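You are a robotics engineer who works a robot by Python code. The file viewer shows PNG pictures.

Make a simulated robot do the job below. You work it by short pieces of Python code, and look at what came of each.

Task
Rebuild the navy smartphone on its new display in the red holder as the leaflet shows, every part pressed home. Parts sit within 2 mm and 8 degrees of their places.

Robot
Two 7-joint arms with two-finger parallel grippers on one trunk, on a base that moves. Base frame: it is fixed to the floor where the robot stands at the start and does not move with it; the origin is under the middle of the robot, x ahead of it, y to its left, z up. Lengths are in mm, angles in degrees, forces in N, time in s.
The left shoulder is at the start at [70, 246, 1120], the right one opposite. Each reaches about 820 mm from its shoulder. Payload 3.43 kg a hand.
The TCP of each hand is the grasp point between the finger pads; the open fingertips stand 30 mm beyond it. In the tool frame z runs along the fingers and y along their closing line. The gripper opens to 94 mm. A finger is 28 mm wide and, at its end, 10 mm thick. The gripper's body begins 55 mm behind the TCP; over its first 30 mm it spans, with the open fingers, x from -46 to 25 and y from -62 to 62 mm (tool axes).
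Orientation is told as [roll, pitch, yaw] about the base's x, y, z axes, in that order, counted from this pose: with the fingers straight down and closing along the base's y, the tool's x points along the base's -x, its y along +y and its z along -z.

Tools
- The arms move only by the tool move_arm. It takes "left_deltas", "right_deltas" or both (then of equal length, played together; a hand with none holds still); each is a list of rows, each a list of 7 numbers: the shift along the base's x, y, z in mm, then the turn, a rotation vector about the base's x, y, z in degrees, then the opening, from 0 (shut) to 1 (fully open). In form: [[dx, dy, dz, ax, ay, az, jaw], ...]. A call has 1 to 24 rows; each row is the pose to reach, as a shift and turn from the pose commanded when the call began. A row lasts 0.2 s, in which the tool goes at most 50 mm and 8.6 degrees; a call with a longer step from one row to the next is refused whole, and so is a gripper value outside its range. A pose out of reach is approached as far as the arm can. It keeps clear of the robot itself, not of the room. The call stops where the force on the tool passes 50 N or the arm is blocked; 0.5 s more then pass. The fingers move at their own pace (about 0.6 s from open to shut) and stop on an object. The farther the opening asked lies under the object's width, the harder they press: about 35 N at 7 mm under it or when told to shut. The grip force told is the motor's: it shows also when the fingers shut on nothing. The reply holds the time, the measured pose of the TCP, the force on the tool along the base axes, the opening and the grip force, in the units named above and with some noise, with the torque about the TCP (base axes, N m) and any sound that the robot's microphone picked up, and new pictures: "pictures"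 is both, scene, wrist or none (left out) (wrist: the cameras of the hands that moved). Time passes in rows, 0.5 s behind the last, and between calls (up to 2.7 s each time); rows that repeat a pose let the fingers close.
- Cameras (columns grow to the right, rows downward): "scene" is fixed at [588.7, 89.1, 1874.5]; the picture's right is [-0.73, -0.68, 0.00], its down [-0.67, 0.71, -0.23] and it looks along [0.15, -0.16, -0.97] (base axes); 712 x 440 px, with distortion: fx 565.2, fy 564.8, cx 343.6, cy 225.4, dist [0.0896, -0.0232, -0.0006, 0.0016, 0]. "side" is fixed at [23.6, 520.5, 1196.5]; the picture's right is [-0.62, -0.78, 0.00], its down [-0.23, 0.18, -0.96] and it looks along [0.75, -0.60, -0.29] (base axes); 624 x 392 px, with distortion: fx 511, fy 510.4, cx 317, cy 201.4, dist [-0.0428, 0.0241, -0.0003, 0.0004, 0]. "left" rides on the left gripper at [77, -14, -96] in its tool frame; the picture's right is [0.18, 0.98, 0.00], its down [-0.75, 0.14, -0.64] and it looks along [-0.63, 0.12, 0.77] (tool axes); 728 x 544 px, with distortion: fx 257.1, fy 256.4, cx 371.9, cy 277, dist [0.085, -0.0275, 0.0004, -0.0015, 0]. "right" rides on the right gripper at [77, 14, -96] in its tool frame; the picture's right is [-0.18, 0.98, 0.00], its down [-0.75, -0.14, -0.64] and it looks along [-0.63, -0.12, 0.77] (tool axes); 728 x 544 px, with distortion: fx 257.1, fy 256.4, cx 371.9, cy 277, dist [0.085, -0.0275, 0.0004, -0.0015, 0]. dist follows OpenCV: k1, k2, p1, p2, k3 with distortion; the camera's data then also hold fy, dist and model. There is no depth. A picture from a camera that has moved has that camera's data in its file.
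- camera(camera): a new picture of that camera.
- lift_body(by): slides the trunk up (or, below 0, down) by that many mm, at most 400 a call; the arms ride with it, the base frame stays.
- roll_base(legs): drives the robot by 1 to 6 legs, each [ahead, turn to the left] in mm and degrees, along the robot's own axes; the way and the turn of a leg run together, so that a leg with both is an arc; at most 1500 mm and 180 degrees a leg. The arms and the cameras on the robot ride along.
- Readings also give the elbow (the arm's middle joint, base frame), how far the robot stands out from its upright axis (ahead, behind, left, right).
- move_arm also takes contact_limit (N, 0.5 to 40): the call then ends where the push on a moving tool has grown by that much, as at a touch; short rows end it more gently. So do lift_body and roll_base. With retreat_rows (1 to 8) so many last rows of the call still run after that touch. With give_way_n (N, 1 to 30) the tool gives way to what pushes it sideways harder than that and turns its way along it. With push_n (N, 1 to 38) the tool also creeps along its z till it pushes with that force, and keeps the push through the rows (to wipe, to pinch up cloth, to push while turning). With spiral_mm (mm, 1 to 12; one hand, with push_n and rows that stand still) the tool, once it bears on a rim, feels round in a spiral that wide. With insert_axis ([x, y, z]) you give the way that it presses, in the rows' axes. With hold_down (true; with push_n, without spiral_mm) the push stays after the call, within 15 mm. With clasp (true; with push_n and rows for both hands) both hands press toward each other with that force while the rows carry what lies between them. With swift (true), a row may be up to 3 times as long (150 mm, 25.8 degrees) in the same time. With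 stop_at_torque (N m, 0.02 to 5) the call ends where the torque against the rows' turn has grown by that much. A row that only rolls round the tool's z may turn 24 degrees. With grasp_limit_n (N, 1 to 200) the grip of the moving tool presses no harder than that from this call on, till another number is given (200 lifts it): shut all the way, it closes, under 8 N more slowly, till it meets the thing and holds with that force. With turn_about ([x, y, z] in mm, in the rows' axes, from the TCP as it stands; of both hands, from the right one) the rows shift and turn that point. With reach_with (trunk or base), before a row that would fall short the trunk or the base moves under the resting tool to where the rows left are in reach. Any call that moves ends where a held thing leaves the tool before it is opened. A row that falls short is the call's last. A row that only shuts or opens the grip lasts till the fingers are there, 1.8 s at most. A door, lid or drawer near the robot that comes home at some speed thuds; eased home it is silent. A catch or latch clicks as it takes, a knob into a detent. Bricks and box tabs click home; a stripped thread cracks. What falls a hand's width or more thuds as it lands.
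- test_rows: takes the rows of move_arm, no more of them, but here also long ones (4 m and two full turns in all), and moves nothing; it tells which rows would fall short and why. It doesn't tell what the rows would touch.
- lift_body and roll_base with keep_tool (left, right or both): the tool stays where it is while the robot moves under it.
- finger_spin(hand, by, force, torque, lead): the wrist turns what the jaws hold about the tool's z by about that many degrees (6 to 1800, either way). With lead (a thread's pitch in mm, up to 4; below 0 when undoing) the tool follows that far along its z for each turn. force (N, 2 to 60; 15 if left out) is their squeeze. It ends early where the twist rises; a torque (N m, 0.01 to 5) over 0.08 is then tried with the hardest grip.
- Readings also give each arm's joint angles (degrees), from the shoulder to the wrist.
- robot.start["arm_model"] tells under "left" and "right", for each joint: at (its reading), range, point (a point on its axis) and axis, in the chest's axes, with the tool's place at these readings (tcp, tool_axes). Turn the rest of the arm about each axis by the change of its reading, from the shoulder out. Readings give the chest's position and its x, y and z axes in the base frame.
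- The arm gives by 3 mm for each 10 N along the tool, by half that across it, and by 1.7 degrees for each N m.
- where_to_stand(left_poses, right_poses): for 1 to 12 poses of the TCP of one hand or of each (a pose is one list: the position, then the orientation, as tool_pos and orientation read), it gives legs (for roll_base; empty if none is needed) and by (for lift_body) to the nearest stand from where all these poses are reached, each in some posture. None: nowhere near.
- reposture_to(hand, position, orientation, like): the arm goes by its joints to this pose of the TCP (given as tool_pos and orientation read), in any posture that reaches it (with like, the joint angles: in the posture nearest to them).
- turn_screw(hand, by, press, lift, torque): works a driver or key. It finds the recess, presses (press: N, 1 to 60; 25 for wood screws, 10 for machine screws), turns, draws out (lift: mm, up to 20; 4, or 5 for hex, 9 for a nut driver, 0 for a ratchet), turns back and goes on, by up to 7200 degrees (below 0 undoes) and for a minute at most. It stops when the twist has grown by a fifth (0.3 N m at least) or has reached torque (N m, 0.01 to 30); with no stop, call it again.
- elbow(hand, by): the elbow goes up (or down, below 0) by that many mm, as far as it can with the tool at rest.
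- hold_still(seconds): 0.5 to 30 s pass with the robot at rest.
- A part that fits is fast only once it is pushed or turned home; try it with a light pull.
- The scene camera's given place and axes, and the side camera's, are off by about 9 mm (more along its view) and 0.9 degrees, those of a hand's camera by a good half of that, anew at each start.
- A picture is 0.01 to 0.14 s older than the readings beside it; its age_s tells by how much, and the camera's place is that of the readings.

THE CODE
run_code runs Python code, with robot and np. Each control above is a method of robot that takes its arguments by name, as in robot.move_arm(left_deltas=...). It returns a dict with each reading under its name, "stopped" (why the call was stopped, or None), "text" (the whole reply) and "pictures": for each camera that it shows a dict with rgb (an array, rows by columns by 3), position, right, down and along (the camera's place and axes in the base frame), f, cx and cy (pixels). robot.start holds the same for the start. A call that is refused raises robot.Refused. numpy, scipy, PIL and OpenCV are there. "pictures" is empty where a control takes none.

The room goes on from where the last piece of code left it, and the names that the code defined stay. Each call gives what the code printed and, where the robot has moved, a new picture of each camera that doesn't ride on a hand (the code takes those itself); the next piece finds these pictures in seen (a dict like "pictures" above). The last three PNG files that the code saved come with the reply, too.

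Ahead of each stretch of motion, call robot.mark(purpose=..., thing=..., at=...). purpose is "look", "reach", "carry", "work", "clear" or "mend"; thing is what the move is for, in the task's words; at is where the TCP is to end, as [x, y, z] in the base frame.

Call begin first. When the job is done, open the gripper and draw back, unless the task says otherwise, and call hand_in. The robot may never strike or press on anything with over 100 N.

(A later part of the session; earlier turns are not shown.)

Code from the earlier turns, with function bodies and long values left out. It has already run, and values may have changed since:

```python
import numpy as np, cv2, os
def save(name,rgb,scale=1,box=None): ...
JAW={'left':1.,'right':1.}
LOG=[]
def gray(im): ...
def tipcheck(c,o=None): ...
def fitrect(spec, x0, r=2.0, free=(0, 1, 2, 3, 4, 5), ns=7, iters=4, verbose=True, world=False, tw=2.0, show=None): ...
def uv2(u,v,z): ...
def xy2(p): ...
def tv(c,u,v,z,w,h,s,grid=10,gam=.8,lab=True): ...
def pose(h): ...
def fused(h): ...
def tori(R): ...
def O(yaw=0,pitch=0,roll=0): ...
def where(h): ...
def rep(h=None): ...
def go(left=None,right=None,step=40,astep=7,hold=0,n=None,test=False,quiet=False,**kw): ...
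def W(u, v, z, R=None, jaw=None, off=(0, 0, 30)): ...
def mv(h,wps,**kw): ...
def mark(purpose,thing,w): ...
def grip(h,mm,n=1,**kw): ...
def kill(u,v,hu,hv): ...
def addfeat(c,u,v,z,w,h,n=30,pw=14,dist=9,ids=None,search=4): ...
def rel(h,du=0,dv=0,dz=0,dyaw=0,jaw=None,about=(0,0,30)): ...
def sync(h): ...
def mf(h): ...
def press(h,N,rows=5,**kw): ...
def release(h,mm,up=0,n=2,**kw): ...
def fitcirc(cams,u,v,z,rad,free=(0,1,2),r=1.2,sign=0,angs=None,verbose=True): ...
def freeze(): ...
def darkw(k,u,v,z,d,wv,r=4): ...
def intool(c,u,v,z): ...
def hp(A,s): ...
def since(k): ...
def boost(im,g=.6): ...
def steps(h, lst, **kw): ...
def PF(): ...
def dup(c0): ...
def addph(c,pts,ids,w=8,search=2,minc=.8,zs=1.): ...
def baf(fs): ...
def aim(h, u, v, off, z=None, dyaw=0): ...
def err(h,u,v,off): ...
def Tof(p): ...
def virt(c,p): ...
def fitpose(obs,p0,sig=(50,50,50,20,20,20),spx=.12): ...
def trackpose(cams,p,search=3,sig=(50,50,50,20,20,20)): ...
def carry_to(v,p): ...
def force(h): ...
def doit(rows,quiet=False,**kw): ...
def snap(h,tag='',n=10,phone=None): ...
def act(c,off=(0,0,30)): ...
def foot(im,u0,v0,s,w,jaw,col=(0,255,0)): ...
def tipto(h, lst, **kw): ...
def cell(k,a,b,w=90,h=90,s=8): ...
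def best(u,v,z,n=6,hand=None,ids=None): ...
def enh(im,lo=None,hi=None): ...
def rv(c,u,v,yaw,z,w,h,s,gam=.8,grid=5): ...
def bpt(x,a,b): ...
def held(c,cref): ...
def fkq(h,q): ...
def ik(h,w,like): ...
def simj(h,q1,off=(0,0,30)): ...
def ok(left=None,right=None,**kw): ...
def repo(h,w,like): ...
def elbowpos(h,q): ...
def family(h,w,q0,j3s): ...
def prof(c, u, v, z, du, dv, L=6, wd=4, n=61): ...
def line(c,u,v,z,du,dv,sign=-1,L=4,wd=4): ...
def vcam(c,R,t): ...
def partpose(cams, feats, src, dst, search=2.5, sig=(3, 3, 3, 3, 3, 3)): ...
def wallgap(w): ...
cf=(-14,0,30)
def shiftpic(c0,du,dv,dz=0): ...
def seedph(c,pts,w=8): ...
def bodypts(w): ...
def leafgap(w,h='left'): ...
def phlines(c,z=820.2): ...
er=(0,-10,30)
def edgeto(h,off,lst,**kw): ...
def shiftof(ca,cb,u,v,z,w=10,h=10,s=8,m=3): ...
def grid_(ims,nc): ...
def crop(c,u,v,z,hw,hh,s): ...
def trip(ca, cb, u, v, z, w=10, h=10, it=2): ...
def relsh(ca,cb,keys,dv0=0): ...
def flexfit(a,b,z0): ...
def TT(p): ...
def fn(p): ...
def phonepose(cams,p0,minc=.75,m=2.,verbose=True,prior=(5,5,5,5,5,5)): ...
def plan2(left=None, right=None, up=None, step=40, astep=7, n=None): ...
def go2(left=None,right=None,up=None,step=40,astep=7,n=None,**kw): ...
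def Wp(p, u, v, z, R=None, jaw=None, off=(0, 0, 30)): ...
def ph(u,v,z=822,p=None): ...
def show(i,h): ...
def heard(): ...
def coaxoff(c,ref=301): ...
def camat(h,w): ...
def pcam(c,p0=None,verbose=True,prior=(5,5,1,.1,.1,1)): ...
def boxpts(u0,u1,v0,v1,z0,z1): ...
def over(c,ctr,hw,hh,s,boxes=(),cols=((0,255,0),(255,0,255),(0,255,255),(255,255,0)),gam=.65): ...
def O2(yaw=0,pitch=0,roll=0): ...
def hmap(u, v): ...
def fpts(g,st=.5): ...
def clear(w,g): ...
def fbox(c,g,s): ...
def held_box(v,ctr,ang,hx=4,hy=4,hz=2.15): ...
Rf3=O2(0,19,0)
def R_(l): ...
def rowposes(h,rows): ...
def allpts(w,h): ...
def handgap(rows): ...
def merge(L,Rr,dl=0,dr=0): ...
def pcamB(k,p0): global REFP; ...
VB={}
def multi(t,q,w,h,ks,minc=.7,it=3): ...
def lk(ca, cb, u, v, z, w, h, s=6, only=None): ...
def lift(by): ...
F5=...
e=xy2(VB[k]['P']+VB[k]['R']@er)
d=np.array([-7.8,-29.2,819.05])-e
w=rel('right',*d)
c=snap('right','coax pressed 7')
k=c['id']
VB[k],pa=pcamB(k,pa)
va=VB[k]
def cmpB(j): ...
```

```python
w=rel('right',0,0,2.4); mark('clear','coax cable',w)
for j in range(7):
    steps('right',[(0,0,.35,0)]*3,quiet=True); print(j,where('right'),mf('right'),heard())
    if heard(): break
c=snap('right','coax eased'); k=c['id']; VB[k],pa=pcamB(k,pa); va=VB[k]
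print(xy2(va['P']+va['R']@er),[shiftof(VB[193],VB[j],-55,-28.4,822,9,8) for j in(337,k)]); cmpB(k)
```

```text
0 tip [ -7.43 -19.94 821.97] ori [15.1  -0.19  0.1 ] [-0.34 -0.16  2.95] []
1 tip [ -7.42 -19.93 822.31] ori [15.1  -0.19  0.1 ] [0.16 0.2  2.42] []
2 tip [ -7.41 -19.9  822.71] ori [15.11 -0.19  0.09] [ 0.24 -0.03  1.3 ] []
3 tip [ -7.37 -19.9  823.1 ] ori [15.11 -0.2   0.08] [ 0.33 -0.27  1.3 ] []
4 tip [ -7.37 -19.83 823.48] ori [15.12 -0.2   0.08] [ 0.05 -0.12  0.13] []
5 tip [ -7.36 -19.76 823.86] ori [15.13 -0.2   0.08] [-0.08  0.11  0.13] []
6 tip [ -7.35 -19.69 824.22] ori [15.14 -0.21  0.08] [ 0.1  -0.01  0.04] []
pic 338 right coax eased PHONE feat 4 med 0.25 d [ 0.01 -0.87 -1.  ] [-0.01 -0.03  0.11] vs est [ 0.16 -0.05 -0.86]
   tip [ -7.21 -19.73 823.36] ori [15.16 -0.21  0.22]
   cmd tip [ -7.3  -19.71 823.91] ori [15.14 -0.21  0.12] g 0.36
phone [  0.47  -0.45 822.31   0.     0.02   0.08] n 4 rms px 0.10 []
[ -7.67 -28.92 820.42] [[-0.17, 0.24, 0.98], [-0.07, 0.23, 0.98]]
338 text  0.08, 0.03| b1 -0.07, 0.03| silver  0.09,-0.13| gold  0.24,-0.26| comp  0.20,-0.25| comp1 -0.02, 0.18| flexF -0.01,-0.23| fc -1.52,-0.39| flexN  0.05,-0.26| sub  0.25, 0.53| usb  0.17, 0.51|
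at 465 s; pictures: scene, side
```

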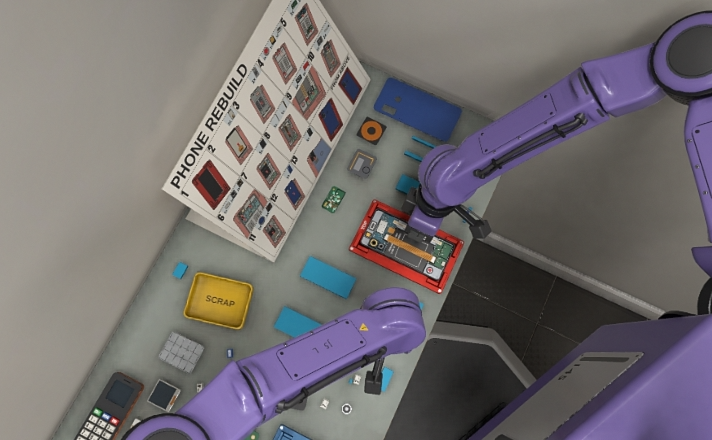

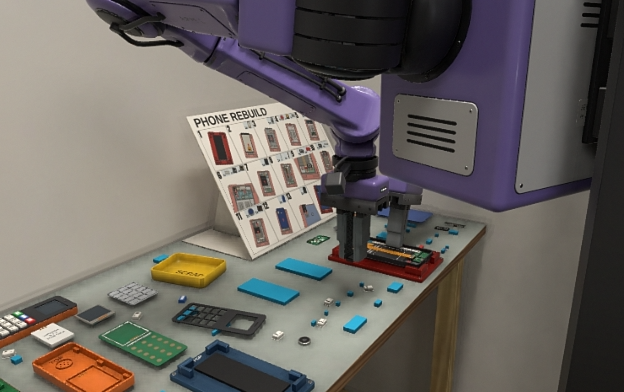

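```python
w=W(60.6,-3.5,827,Rf3,0,cf); mark('mend','main board',w)
go2(right=[W(45,-8,834,O(0,14,3),0,cf),W(59,-3.7,831,Rf3,0,cf),w],up={'right':11})
c=snap('right','over can 3'); k=c['id']; VB[k],pa=pcamB(k,[.6,-.2,821.9,0,0,0]); va=VB[k]
print(xy2(va['P']+va['R']@cf))
F6=dict(silver=(42,26,825.7,10,10),gold=(57,26,825.8,14,14),sf=(57,-28,821.5,11,11),comp1=(40,16,820.8,6,12),cxF=(38.5,-28.3,822,9,8),cxN=(-55,-28.2,822,9,8),flexN=(-55,6,823.7,15,8),subf=(-55.5,-11,821.3,12,10),ribe=(14,-23.8,821,4,6))
def cmpT(j,ref=329):
    s={n:np.array(shiftof(VB[ref],VB[j],*q,m=1.6)) for n,q in F6.items()}
    print(j,' '.join(n+(' %5.2f,%5.2f'%tuple(v[:2]) if v[2]>.8 else '      -     ')+'|' for n,v in s.items()))
for j in(330,331,332,k):
    if j not in VB: VB[j]=pcamB(j,[.6,-.2,821.9,0,0,0])[0]
    cmpT(j)
save('a.png',np.hstack([tv(VB[j],10,0,822,84,150,7) for j in(329,k)]))
```

```text
right tip [ 47.17  -3.47 831.81] ori [-0.03 19.02 -0.05] | read tip [ 45.99  -3.3  833.29] F [-0.6 -0.6  0.4] T [-0.02 -0.02  0.01] open 0.1 grip 27.8 q [96, 6, 48, 77, -37, -80, 54] elb [-112, -144, 1242]
  t 466.8 stopped: None chest z 1229.9 ["right joints allow a turn about the tool's z of: [150.0, -250.0]"]
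pic 339 right over can 3 PHONE feat 3 med 1.28 d [ 0.64 -0.39  0.3 ] [-0.01  0.01 -0.  ] vs est [-0.39 -0.35  1.41]
   tip [ 46.69  -3.88 833.25] ori [-0.27 19.2  -0.42]
   cmd tip [ 46.9   -3.7  832.67] ori [-0.1  19.07 -0.16] g 0.61
phone [  0.98  -0.25 823.03  -0.    -0.    -0.04] n 6 rms px 0.11 []
[ 58.93  -3.69 827.62]
330 silver  0.10, 0.08| gold  0.01, 0.07| sf      -     | comp1      -     | cxF      -     | cxN  0.03, 0.09| flexN  0.02, 0.14| subf      -     | ribe  0.22, 0.03|
331 silver  0.03, 0.08| gold  0.06, 0.07| sf      -     | comp1  0.13, 0.09| cxF  0.08, 0.05| cxN  0.05, 0.05| flexN  0.11, 0.06| subf  0.06, 0.06| ribe  0.24, 0.03|
phone [  0.99  -0.17 822.79   0.    -0.     0.02] n 5 rms px 0.09 []
332 silver -0.03, 0.05| gold      -     | sf      -     | comp1  0.07, 0.06| cxF -0.01, 0.11| cxN  0.01,-0.00| flexN  0.12, 0.03| subf  0.03,-0.03| ribe  0.28, 0.06|
339 silver -0.01,-0.06| gold -0.02,-0.04| sf      -     | comp1  0.05,-0.03| cxF  0.11, 0.19| cxN  0.12, 0.13| flexN  0.06,-0.21| subf  0.02, 0.03| ribe  0.12, 0.08|
at 467 s; pictures: scene, side, a.png
```

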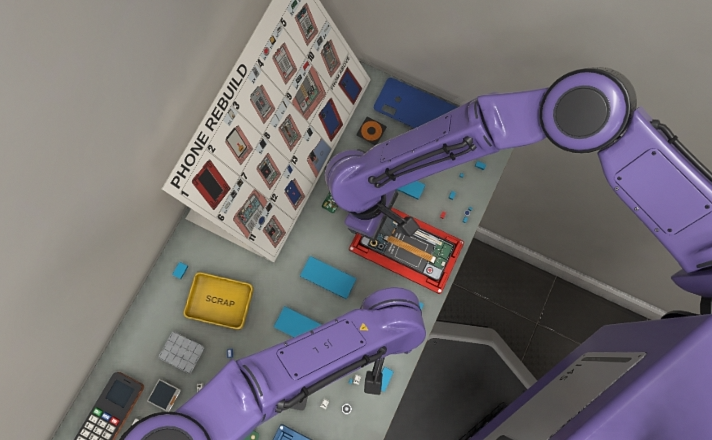

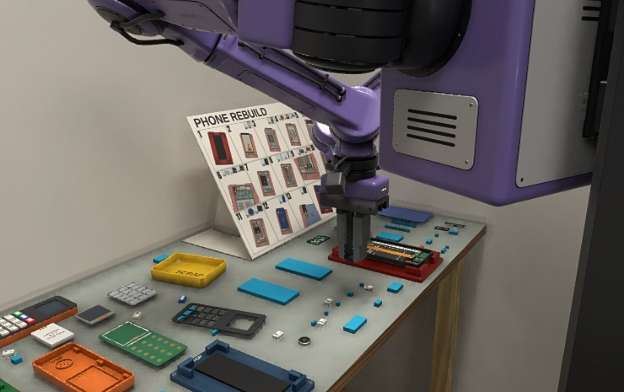

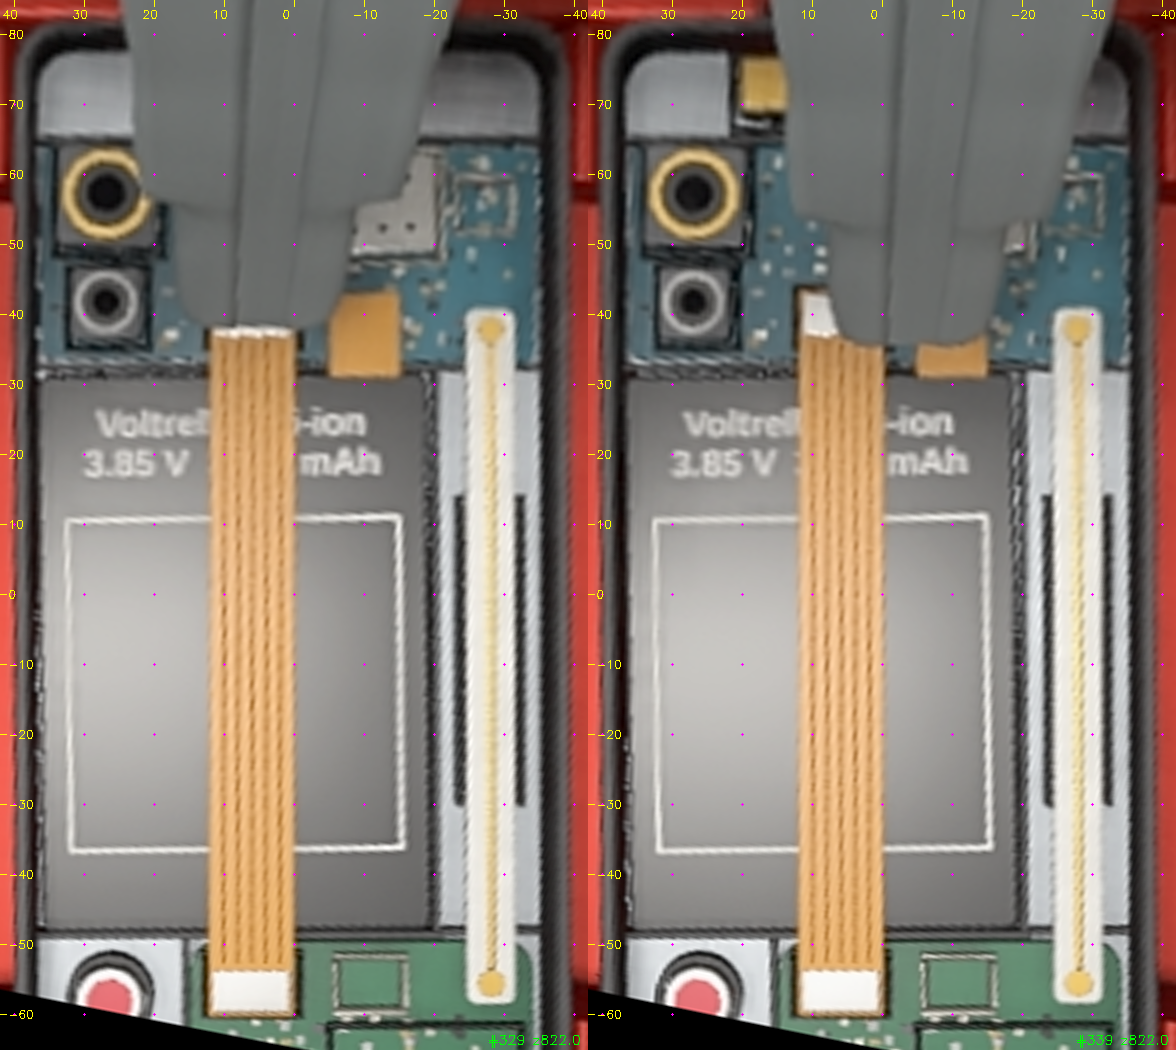

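```python
w=rel('right',1.6,-.3,-7); mark('mend','main board',w)
steps('right',[(1.6,-.3,z_,0) for z_ in(-1.5,-3.5,-5.2,-6.4,-7.2,-7.2,-7.2)],quiet=True); print(where('right'),mf('right'),heard())
def pressto(h,targets,jaw=0,cu=0,cv=0,stop=('snap','pop'),gain=.22,kz=.37):
    hs=[]
    for T in targets:
        F=mf(h); dz=-max(.2,(T-F[2])*kz); d=[float(np.clip(gain*F[0]*(abs(F[0])>.5),-.6,.6))+cu*-dz,float(np.clip(gain*F[1]*(abs(F[1])>.5),-.6,.6))+cv*-dz]
        steps(h,[(d[0]/2,d[1]/2,dz/2,jaw)]+[(d[0],d[1],dz,jaw)]*3,quiet=True); print(T,where(h),mf(h),heard()); hs+=heard()
        if any(s in x for x in heard() for s in stop): break
    return hs
if not heard(): pressto('right',(8,13,17,20,23),cu=-.08)
c=snap('right','main board pressed 5'); k=c['id']; VB[k],pa=pcamB(k,pa); va=VB[k]
print(xy2(va['P']+va['R']@cf)); cmpT(k)
```

```text
tip [ 48.44  -3.97 825.5 ] ori [-0.1  19.07 -0.16] [ 0.06 -0.55  2.01] []
8 tip [ 48.25  -4.08 823.23] ori [-0.1  19.07 -0.16] [-1.18 -0.36  7.75] []
13 tip [ 47.84  -3.99 821.27] ori [-0.1  19.07 -0.16] [ 0.82 -0.76 10.21] []
17 tip [ 47.79  -4.08 818.69] ori [-0.1  19.07 -0.16] [-0.71 -0.57 17.83] []
20 tip [ 47.55  -4.11 817.82] ori [-0.1  19.07 -0.16] [-0.08 -0.41 19.98] []
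23 tip [ 47.46  -4.05 816.75] ori [-0.1  19.07 -0.16] [-0.15  0.12 19.92] []
pic 340 FEW FEATURES 1
   tip [ 49.03  -3.56 824.41] ori [-0.34 18.62 -0.39]
   cmd tip [ 47.56  -3.83 817.02] ori [-0.1  19.07 -0.16] g 0.39
phone [  0.89   0.11 822.14  -0.    -0.    -0.03] n 6 rms px 0.10 []
[ 61.41  -3.72 819.81]
340 silver  0.26, 0.14| gold  0.17, 0.24| sf      -     | comp1  0.25, 0.24| cxF  0.70, 0.40| cxN  0.27,-0.43| flexN      -     | subf      -     | ribe  0.06, 0.03|
at 473 s; pictures: scene, side
```

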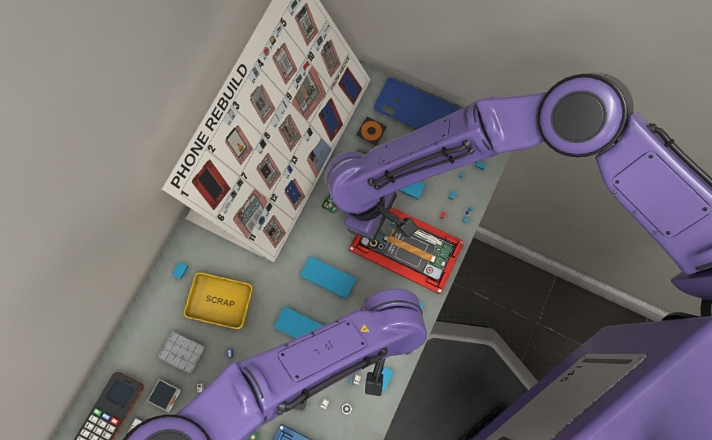

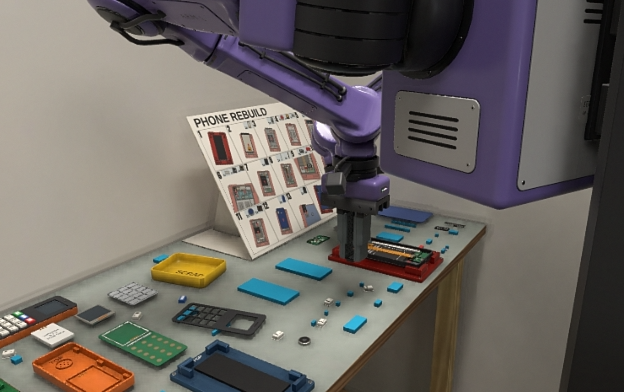

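```python
save('a.png',np.hstack([tv(VB[j],10,0,822,84,150,7) for j in(339,k)]))
for nm,q in dict(flexN=(-52,6,823.7,15,6),flexM=(-20,6,823.7,15,6),flexF=(41,9.5,823.7,6,9),cxN=(-54,-28.2,822,9,6),cxM=(-10,-28.2,822,9,6),cxF=(38.5,-28.3,822,9,8),sf=(57,-30,821.5,7,11),fc=(72,18,824,6,9),rimTL=(78,33,826.6,12,10),rimTR=(78,-35,826.6,8,10),holder=(55,48,814,14,14)).items(): print(nm,shiftof(VB[339],VB[k],*q,m=3))
show(len(LOG)-1,'right')
```

```text
flexN [0.03, -0.28, 0.98]
flexM [1.86, -0.15, 0.96]
flexF [0.36, 0.07, 0.96]
cxN [0.24, -0.56, 0.99]
cxM [2.51, -0.13, 0.99]
cxF [0.6, 0.21, 0.99]
sf [0.46, 0.42, 0.86]
fc [-0.07, -0.08, 0.98]
rimTL [-0.08, -0.01, 0.99]
rimTR [0.43, 1.2, 0.93]
holder [0.08, 0.02, 0.99]
280 472.8 tip [ 50.   -3.3 823.9] cnr [ 36.7 -13.2 828.4] [-0.3  18.6  -0.36] F [-1.  -0.1 19.3] mean [-0.15  0.12 19.92] T [-0.06 -0.06  0.02] 0.1 None []
at 473 s; pictures: a.png
```

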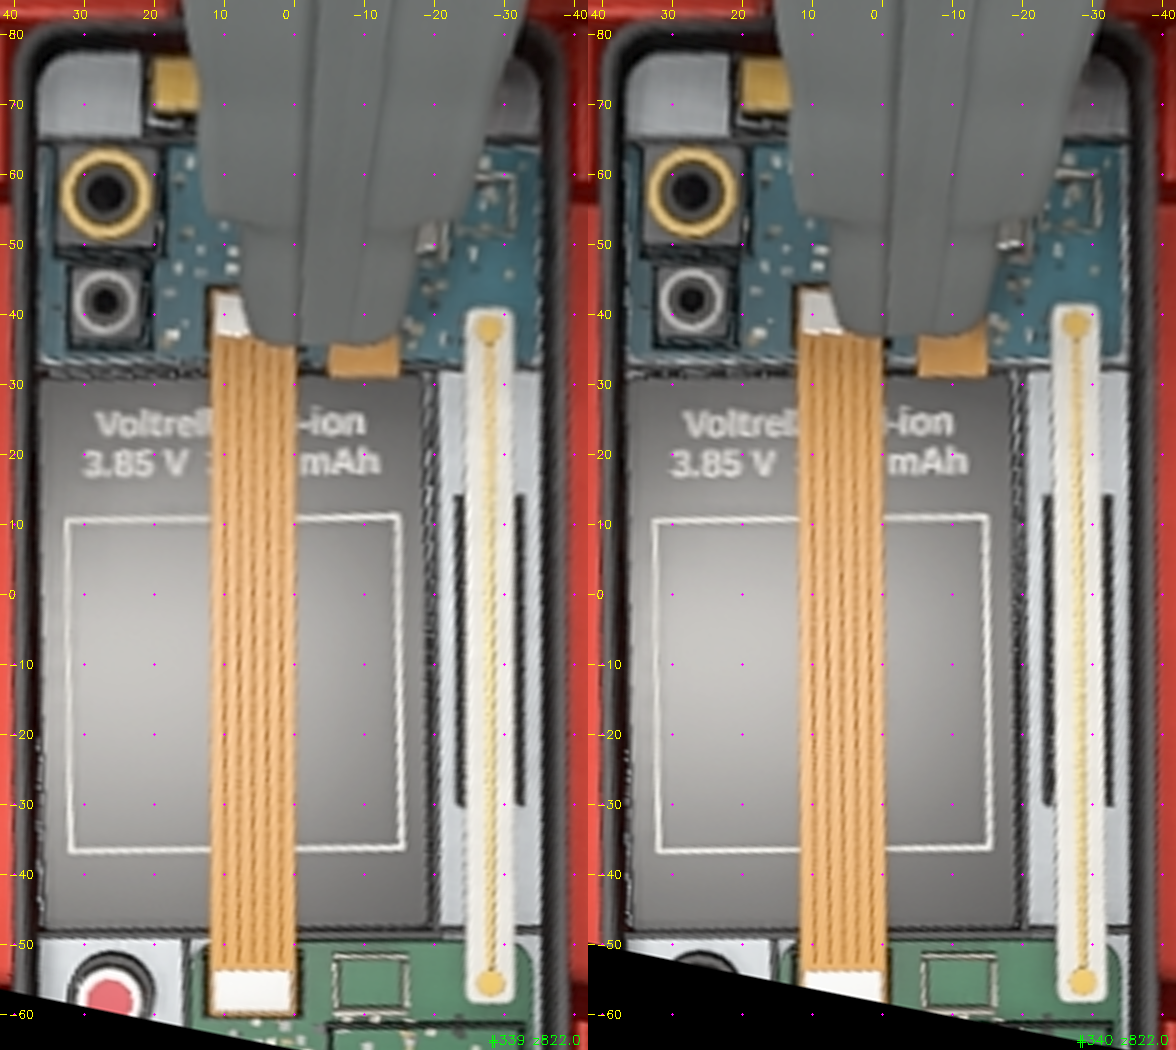

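```python
Rm=O2(0,19,-10); cm=(-14,16,30)
w=W(58.5+.9,16-.2,826.5,Rm,12,cm); mark('mend','main board',w)
steps('right',[(.1,0,1.2,0),(.25,0,2.8,0),(.4,0,4.4,0),(.5,0,5.8,0),(.6,0,7,0),(.6,0,8,0),(.6,0,10,0),(.6,0,13,0),(.6,0,15,0)])
print(xy2(pose('right')[0]+pose('right')[1]@cf))
go2(right=[W(59.4,14,829.5,O2(0,19,-8),12,cm),w])
c=snap('right','over bare board'); k=c['id']; VB[k],pa=pcamB(k,[.6,-.2,821.9,0,0,0]); va=VB[k]
print(xy2(va['P']+va['R']@cm),act(c,cm)); cmpT(k)
save('a.png',np.hstack([tv(va,50,5,821,70,50,12,grid=5),tv(VB[258],50,5,821,70,50,12,grid=5)]))
```

```text
right tip [ 48.15  -3.97 831.89] ori [-0.12 19.08 -0.19] | read tip [ 48.09  -4.6  831.3 ] F [-0.6  0.7  0. ] T [ 0.01 -0.01 -0.04] open 0.1 grip 27.6 q [96, 6, 48, 77, -37, -80, 54] elb [-108, -143, 1237]
  t 475.0 stopped: None chest z 1226.6 ["right joints allow a turn about the tool's z of: [150.0, -250.0]"]
[ 61.38  -4.02 827.31]
right tip [ 46.16   0.7  833.63] ori [-10.58  18.67  -3.43] | read tip [ 46.18   0.14 833.07] F [ 0.6 -0.2  0.6] T [ 0.01 -0.    0.01] open 11.8 grip 0.1 q [99, -2, 44, 77, -37, -82, 63] elb [-96, -107, 1250]
  t 476.7 stopped: None chest z 1226.6 ["right joints allow a turn about the tool's z of: [130.0, -260.0]"]
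pic 341 right over bare board PHONE feat 3 med 0.07 d [-0.24 -0.26  0.33] [-0.    0.01  0.03] vs est [-0.28 -0.64 -0.44]
   tip [ 45.96  -0.03 833.18] ori [-10.74  18.52  -3.42]
   cmd tip [ 45.95   0.14 833.26] ori [-10.63  18.63  -3.42] g 0.83
phone [  0.71  -0.19 822.3    0.    -0.    -0.03] n 6 rms px 0.08 []
[ 58.48  15.16 825.6 ] [ 59.2   14.92 825.9 ]
341 silver  0.10, 0.20| gold      -     | sf      -     | comp1      -     | cxF  0.66, 0.32| cxN  0.35,-0.54| flexN  0.05,-0.89| subf  0.10,-0.03| ribe  0.01, 0.20|
at 477 s; pictures: scene, side, a.png
```

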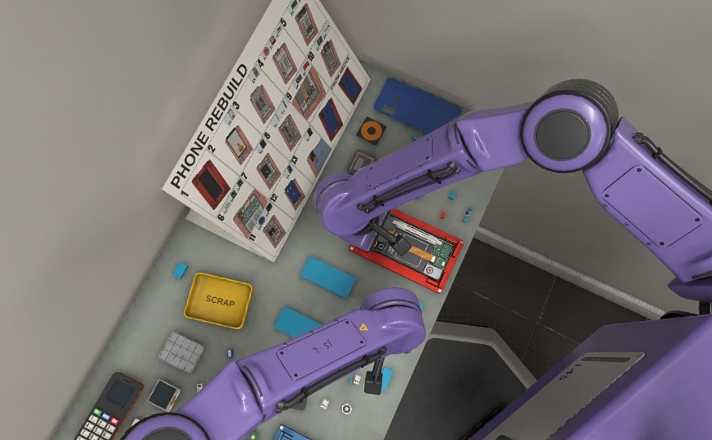

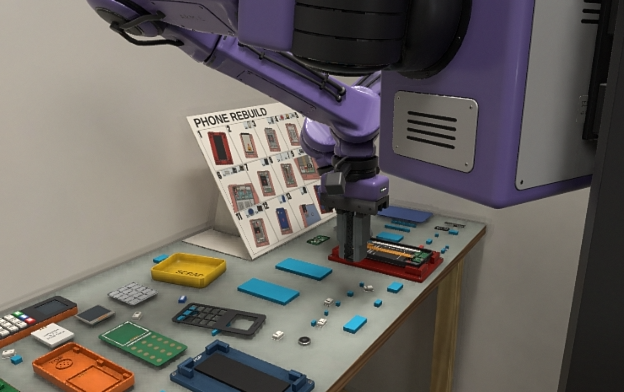

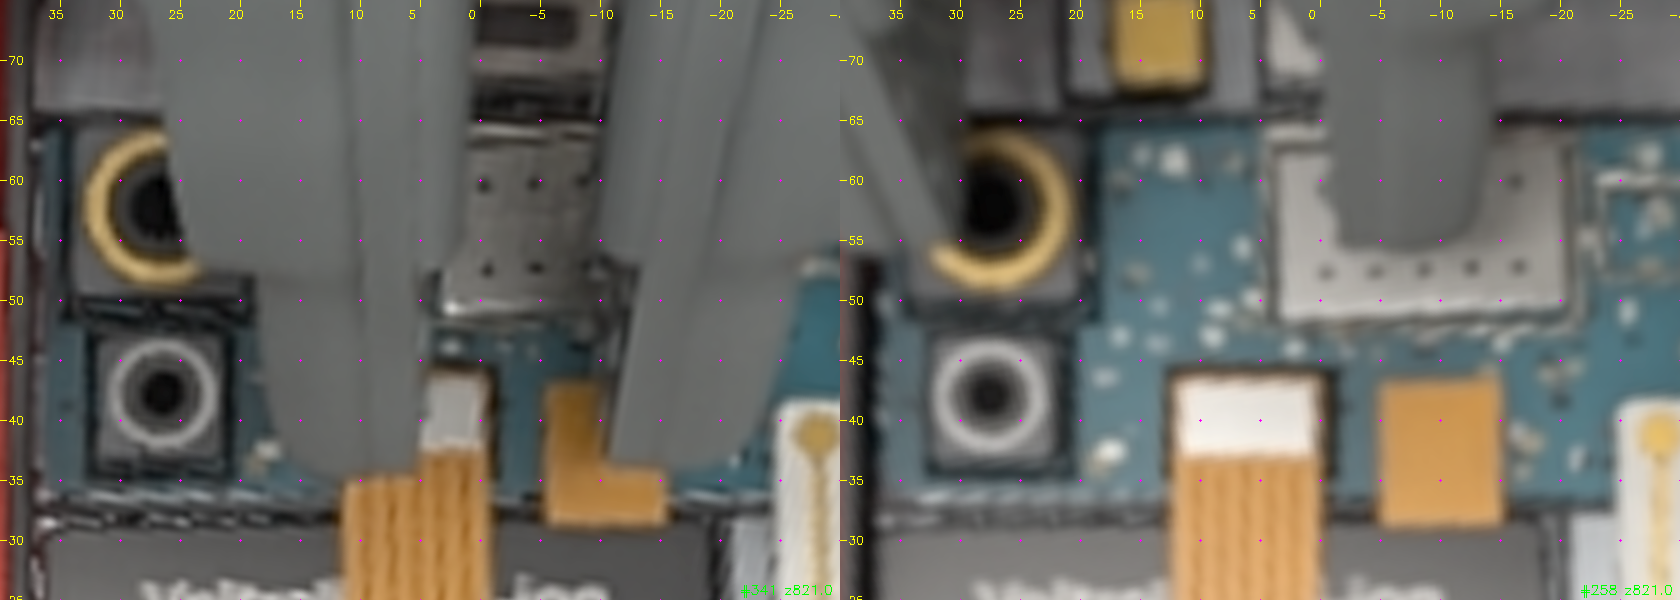

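```python
w=rel('right',0,.9,-7.2); mark('mend','main board',w)
steps('right',[(0,.9,z_,12) for z_ in(-1,-3,-5,-6.3,-7.1,-7.1,-7.1)],quiet=True); print(where('right'),mf('right'),heard())
c=snap('right','bare board touched'); k=c['id']; VB[k],pa=pcamB(k,pa); va=VB[k]
print(xy2(va['P']+va['R']@cm)); cmpT(k)
if not heard() and xy2(va['P']+va['R']@cm)[2]<820.2: pressto('right',(6,10,14,18),jaw=12,cu=-.1,cv=-.05)
c=snap('right','bare board pressed'); k=c['id']; VB[k],pa=pcamB(k,pa); va=VB[k]
print(xy2(va['P']+va['R']@cm)); cmpT(k)
```

```text
tip [ 46.     1.07 826.17] ori [-10.65  18.6   -3.43] [-0.36  0.14 -0.1 ] []
pic 342 right bare board touched table feat 10 med 0.07 d [-0.34 -0.39 -0.19] [ 0.    0.01 -0.03] vs est [ 0.16 -0.17 -0.09]
   tip [ 46.22   0.81 826.07] ori [-10.83  18.47  -3.49]
   cmd tip [ 46.14   0.91 826.09] ori [-10.71  18.56  -3.45] g 0.78
phone [  1.07  -0.19 822.26   0.    -0.01  -0.13] n 6 rms px 0.11 []
[ 58.38  16.07 818.52]
342 silver  0.07, 0.19| gold      -     | sf      -     | comp1      -     | cxF  0.69, 0.38| cxN  0.38,-0.56| flexN  0.11,-0.95| subf  0.16, 0.02| ribe  0.08, 0.20|
6 tip [ 45.98   0.9  823.86] ori [-10.71  18.56  -3.45] [-1.04 -0.35  3.89] ['heard: snap']
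pic 343 right bare board pressed table feat 10 med 0.09 d [-0.71 -0.82  0.17] [-0.02  0.01 -0.06] vs est [-0.   -0.    1.61]
   tip [ 46.01   0.88 825.46] ori [-10.74  18.48  -3.51]
   cmd tip [ 46.01   0.9  823.91] ori [-10.71  18.56  -3.45] g 0.13
phone [  1.14  -0.09 822.52   0.    -0.01  -0.12] n 6 rms px 0.10 []
[ 58.11  16.03 817.67]
343 silver -0.22, 0.04| gold      -     | sf      -     | comp1      -     | cxF  0.42, 0.26| cxN  0.23,-0.57| flexN -0.00,-0.91| subf  0.22,-0.24| ribe  0.05, 0.15|
at 479 s; pictures: scene, side
```

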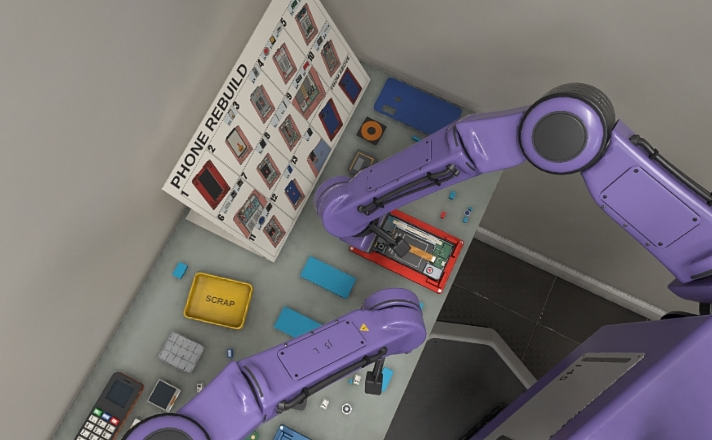

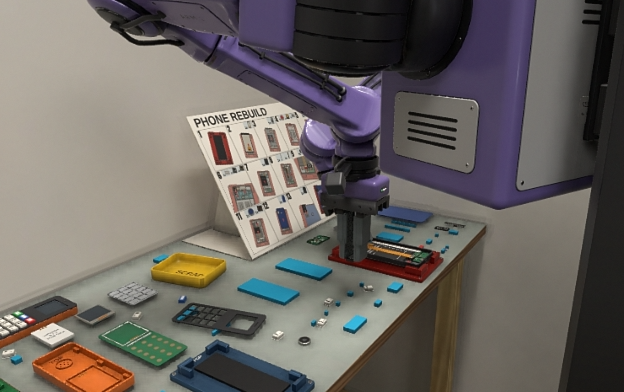

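```python
w=rel('right',0,0,12); mark('clear','main board',w)
steps('right',[(.05,0,.4,12),(.1,0,.8,12),(.15,0,1.2,12),(.2,0,1.6,12),(.2,0,2.1,12),(.2,0,3,12),(.2,0,5.5,12),(.2,0,9,12),(.2,0,12,12)])
c=snap('right','main board let go'); k=c['id']; VB[k],pa=pcamB(k,pa); va=VB[k]
print(xy2(va['P']+va['R']@cm)); cmpT(k)
```

```text
right tip [ 46.23   0.96 835.92] ori [-10.71  18.54  -3.45] | read tip [ 46.47   1.78 836.18] F [ 0.5  0.3 -1. ] T [ 0.02 -0.01  0.03] open 11.9 grip 0.1 q [99, -1, 45, 78, -38, -83, 64] elb [-97, -109, 1253]
  t 481.3 stopped: None chest z 1227.3 ["right joints allow a turn about the tool's z of: [130.0, -260.0]"]
pic 344 right main board let go table feat 11 med 0.13 d [-0.33 -0.66 -0.52] [-0.    0.07 -0.01] vs est [ 0.05 -0.03 -0.47]
   tip [ 46.32   0.93 835.44] ori [-10.72  18.45  -3.47]
   cmd tip [ 46.26   0.95 835.72] ori [-10.72  18.51  -3.46] g 0.42
phone [  1.18  -0.02 822.72   0.    -0.01  -0.1 ] n 6 rms px 0.08 []
[ 58.38  16.   827.45]
344 silver -0.19,-0.03| gold      -     | sf      -     | comp1      -     | cxF  0.34, 0.28| cxN  0.30,-0.48| flexN -0.00,-0.93| subf  0.24,-0.33| ribe  0.04, 0.15|
at 481 s; pictures: scene, side
```

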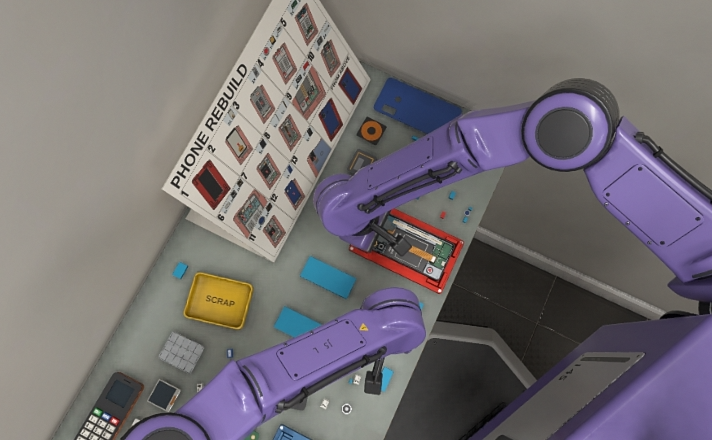

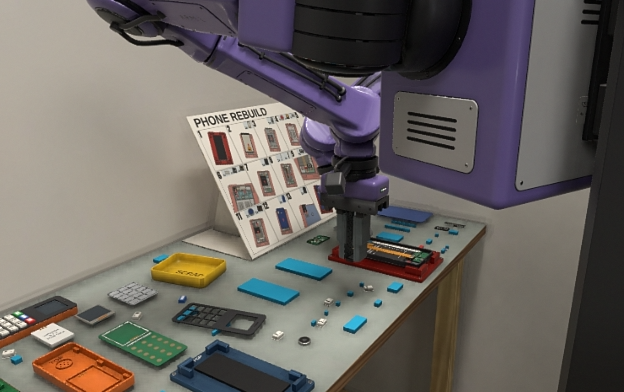

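```python
w=rel('right',14.6,1.3,-6.7); mark('mend','front camera',w)
steps('right',[(3.5,.7,0,12),(6.6,1.3,-.5,12),(7.1,1.3,-2.5,12),(7.1,1.3,-5,12),(7.1,1.3,-6.4,12),(7.1,1.3,-6.7,12),(7.3,1.3,-6.7,12),(8.2,1.3,-6.7,12),(9.1,1.3,-6.7,12),(10,1.3,-6.7,12),(11,1.3,-6.7,12),(12.6,1.3,-6.6,12),(14.2,1.3,-6.6,12),(14.6,1.3,-6.6,12),(14.6,1.3,-6.6,12),(14.6,1.3,-6.6,12)]); print(mf('right'))
c=snap('right','front camera pushed'); k=c['id']; VB[k],pa=pcamB(k,pa); va=VB[k]
print(xy2(va['P']+va['R']@cm))
save('a.png',tv(va,66,12,823.1,50,36,16,grid=5,gam=.6))
```

```text
right tip [ 60.89   2.24 829.18] ori [-10.72  18.51  -3.45] | read tip [ 61.25   2.16 830.31] F [-0.1 -0.8  0.3] T [-0.03  0.02  0.01] open 11.9 grip 0.1 q [97, -3, 45, 72, -36, -85, 62] elb [-94, -102, 1237]
  t 484.6 stopped: None chest z 1227.3 ["right joints allow a turn about the tool's z of: [130.0, -260.0]"]
[-0.1   0.13  0.14]
pic 345 right front camera pushed table feat 12 med 0.11 d [-0.52 -0.46 -0.88] [ 0.03  0.02 -0.06] vs est [-0.19 -0.49  0.06]
   tip [ 60.69   1.75 829.24] ori [-10.75  18.5   -3.49]
   cmd tip [ 60.82   2.09 829.2 ] ori [-10.73  18.51  -3.47] g 0.32
phone [  1.24  -0.07 822.63   0.    -0.02  -0.09] n 6 rms px 0.11 []
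[ 72.68  16.88 821.33]
at 485 s; pictures: scene, side, a.png
```

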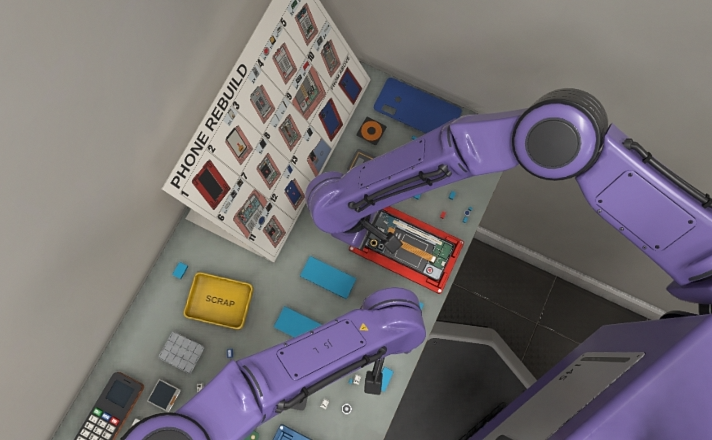

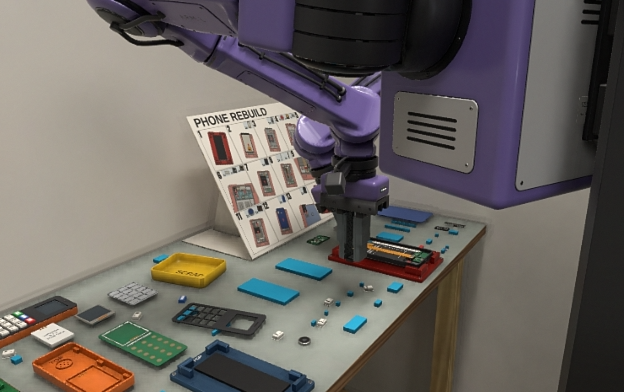

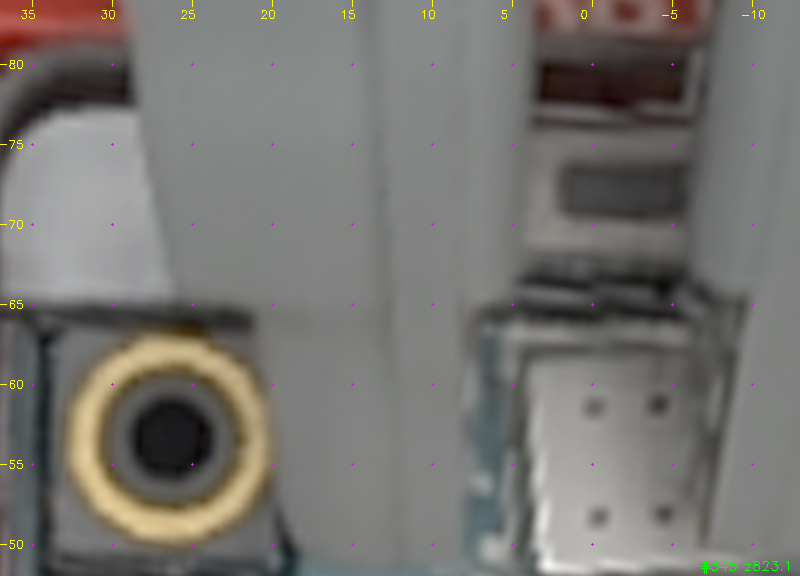

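```python
w=rel('right',0,.4,-2.4); mark('mend','front camera',w)
steps('right',[(0,.2,-.6,12),(0,.4,-1.3,12),(-.1,.4,-2,12),(-.2,.4,-2.5,12),(-.2,.4,-2.5,12),(-.2,.4,-2.5,12)]); print(mf('right'),heard())
c=snap('right','front camera pressed 6'); k=c['id']; VB[k],pa=pcamB(k,pa); va=VB[k]
print(xy2(va['P']+va['R']@cm))
```

```text
right tip [ 60.61   2.52 826.73] ori [-10.73  18.51  -3.47] | read tip [ 60.37   3.13 828.71] F [-1.  -1.8  3.8] T [-0.    0.02 -0.01] open 11.7 grip 0.0 q [96, -4, 45, 72, -37, -84, 62] elb [-95, -102, 1238]
  t 486.0 stopped: None chest z 1227.3 ["right joints allow a turn about the tool's z of: [130.0, -260.0]"]
[ 0.28 -1.16  3.57] []
pic 346 right front camera pressed 6 table feat 12 med 0.10 d [ 0.09 -0.83 -0.19] [-0.   -0.01 -0.02] vs est [-0.1  -0.42  1.48]
   tip [ 60.56   2.07 828.19] ori [-10.79  18.4   -3.5 ]
   cmd tip [ 60.6    2.5  826.74] ori [-10.73  18.51  -3.47] g 0.06
phone [  1.12  -0.11 822.47   0.    -0.03  -0.05] n 6 rms px 0.11 []
[ 72.7   17.17 820.44]
at 486 s; pictures: scene, side
```

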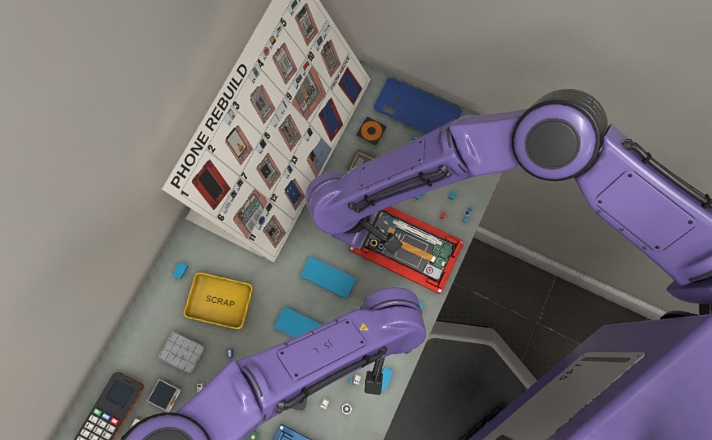

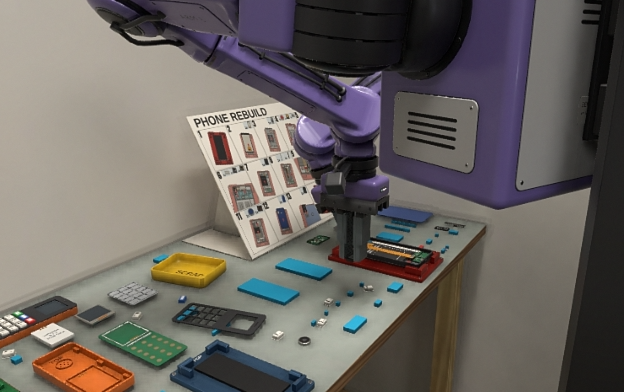

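```python
pressto('right',(7.5,),jaw=12,cu=-.1,cv=-.05)
w=W(48,-26,838,O(0,14,0),17,cf); mark('reach','USB seal',w)
rows=plan2(right=[w],up={'right':17}); j=JAW['right']
rows['right_deltas']=[[0,0,1.2,0,0,0,j],[0,0,2.6,0,0,0,j]]+rows['right_deltas']
print(robot.test_rows(**rows)['text']); doit(rows)
c=snap('right','top end from right 2'); k=c['id']; VB[k],pa=pcamB(k,[.6,-.2,821.9,0,0,0]); va=VB[k]
save('a.png',np.hstack([tv(VB[j],70,6,823.1,50,30,12,grid=2,gam=.6) for j in(330,k,264)]))
save('b.png',np.hstack([rv(c,-38.4,-84.6,0,809.5,30,30,20),rv(311,-38.4,-84.6,0,809.5,30,30,20),rv(272,-38.4,-84.6,0,809.5,30,30,20)]))
print(shiftof(VB[264],va,72.5,16.4,823.05,10,10)); cmpT(k)
```

```text
7.5 tip [ 60.46   2.19 825.31] ori [-10.73  18.51  -3.47] [-0.8  -0.85  6.13] []
every row is in reach
right tip [ 34.45 -25.91 841.44] ori [-0.01 14.01  0.02] | read tip [ 34.86 -24.77 842.15] F [-0.4  1.   0. ] T [ 0.01 -0.01  0.  ] open 17.0 grip 0.0 q [102, 12, 46, 88, -44, -72, 54] elb [-131, -170, 1262]
  t 489.3 stopped: None chest z 1225.2 ["right joints allow a turn about the tool's z of: [160.0, -250.0]"]
pic 347 right top end from right 2 table feat 7 med 0.09 d [-0.04 -0.16 -0.4 ] [ 0.04 -0.01  0.02] vs est [ 0.59  0.75 -0.04]
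   tip [ 35.   -25.19 841.41] ori [ 0.   14.08  0.27]
   cmd tip [ 34.68 -25.61 841.43] ori [-0.   14.03  0.1 ] g 0.41
phone [  0.78  -0.1  822.47  -0.    -0.     0.01] n 6 rms px 0.15 []
[0.19, 0.29, 0.88]
347 silver -0.14,-0.02| gold -0.21, 0.17| sf      -     | comp1      -     | cxF  0.32, 0.13| cxN  0.26,-0.43| flexN -0.02,-0.77| subf      -     | ribe  0.15, 0.01|
at 489 s; pictures: scene, side, a.png, b.png
```

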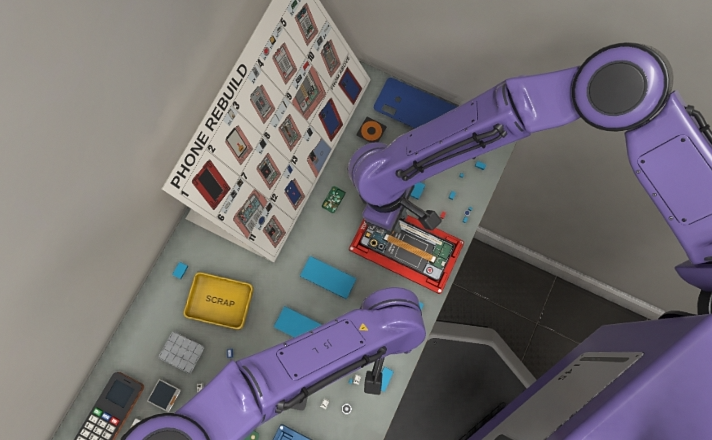

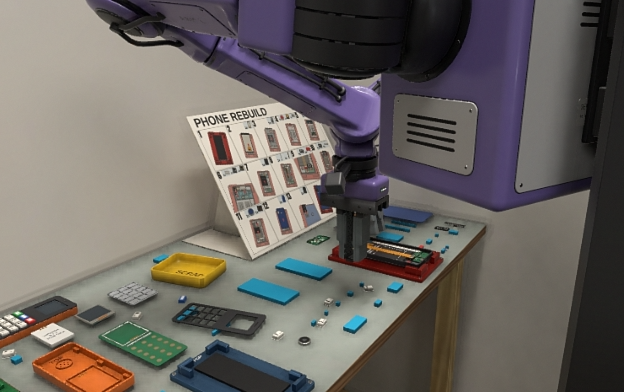

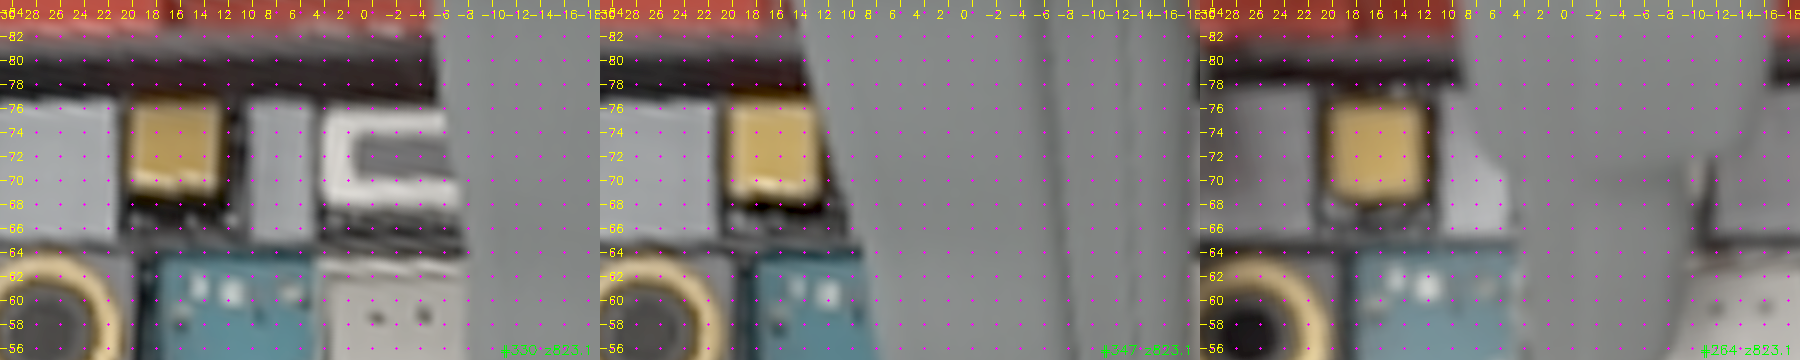

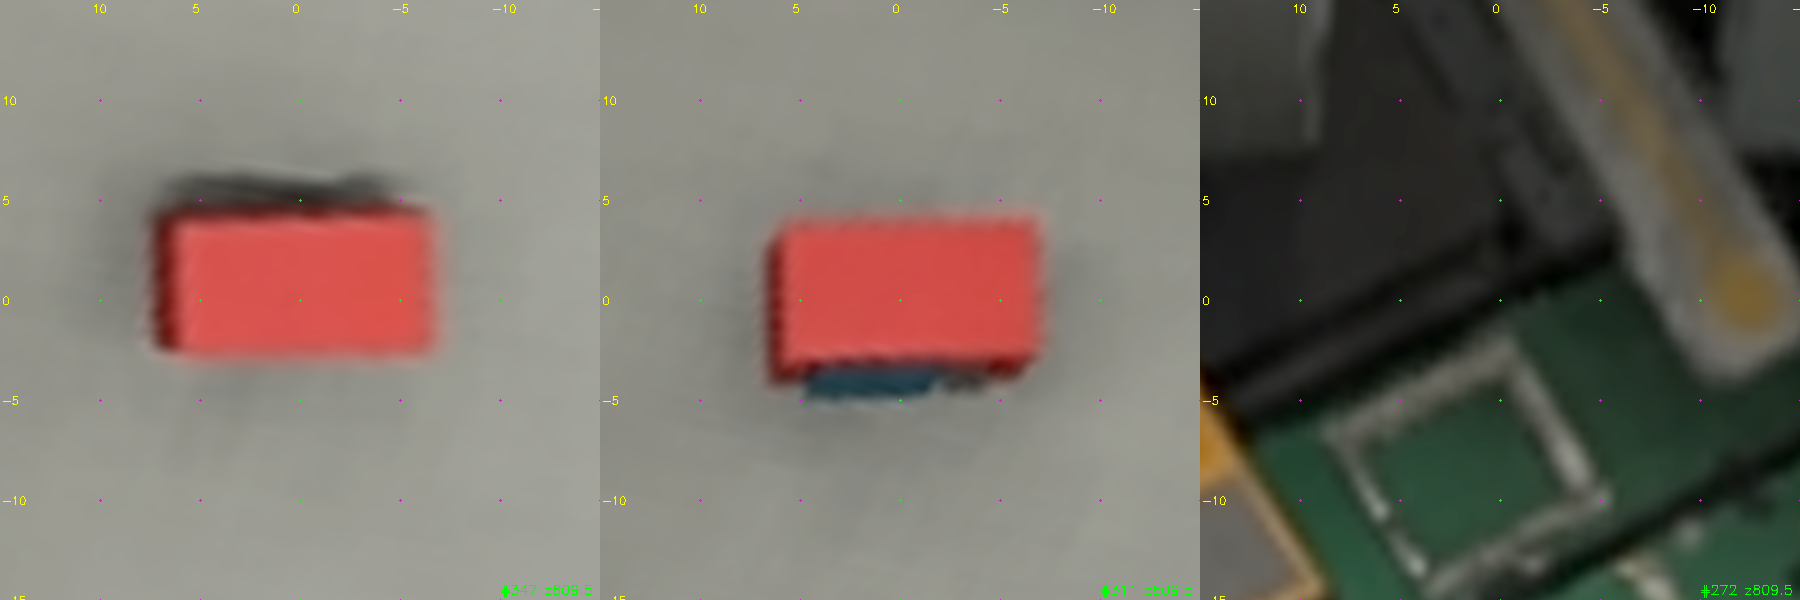

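```python
save('a.png',np.hstack([cell(9,85,17,90,90,9),cell(9,165,17,90,90,9)]))
save('b.png',np.hstack([cell(265,-157,102,90,90,9),cell(186,-75,102,90,90,9)]))
save('c.png',np.hstack([cell(11,5,102,90,90,8),cell(11,85,102,90,90,8),cell(11,165,102,90,90,8)]))
```

```text
at 489 s; pictures: a.png, b.png
```

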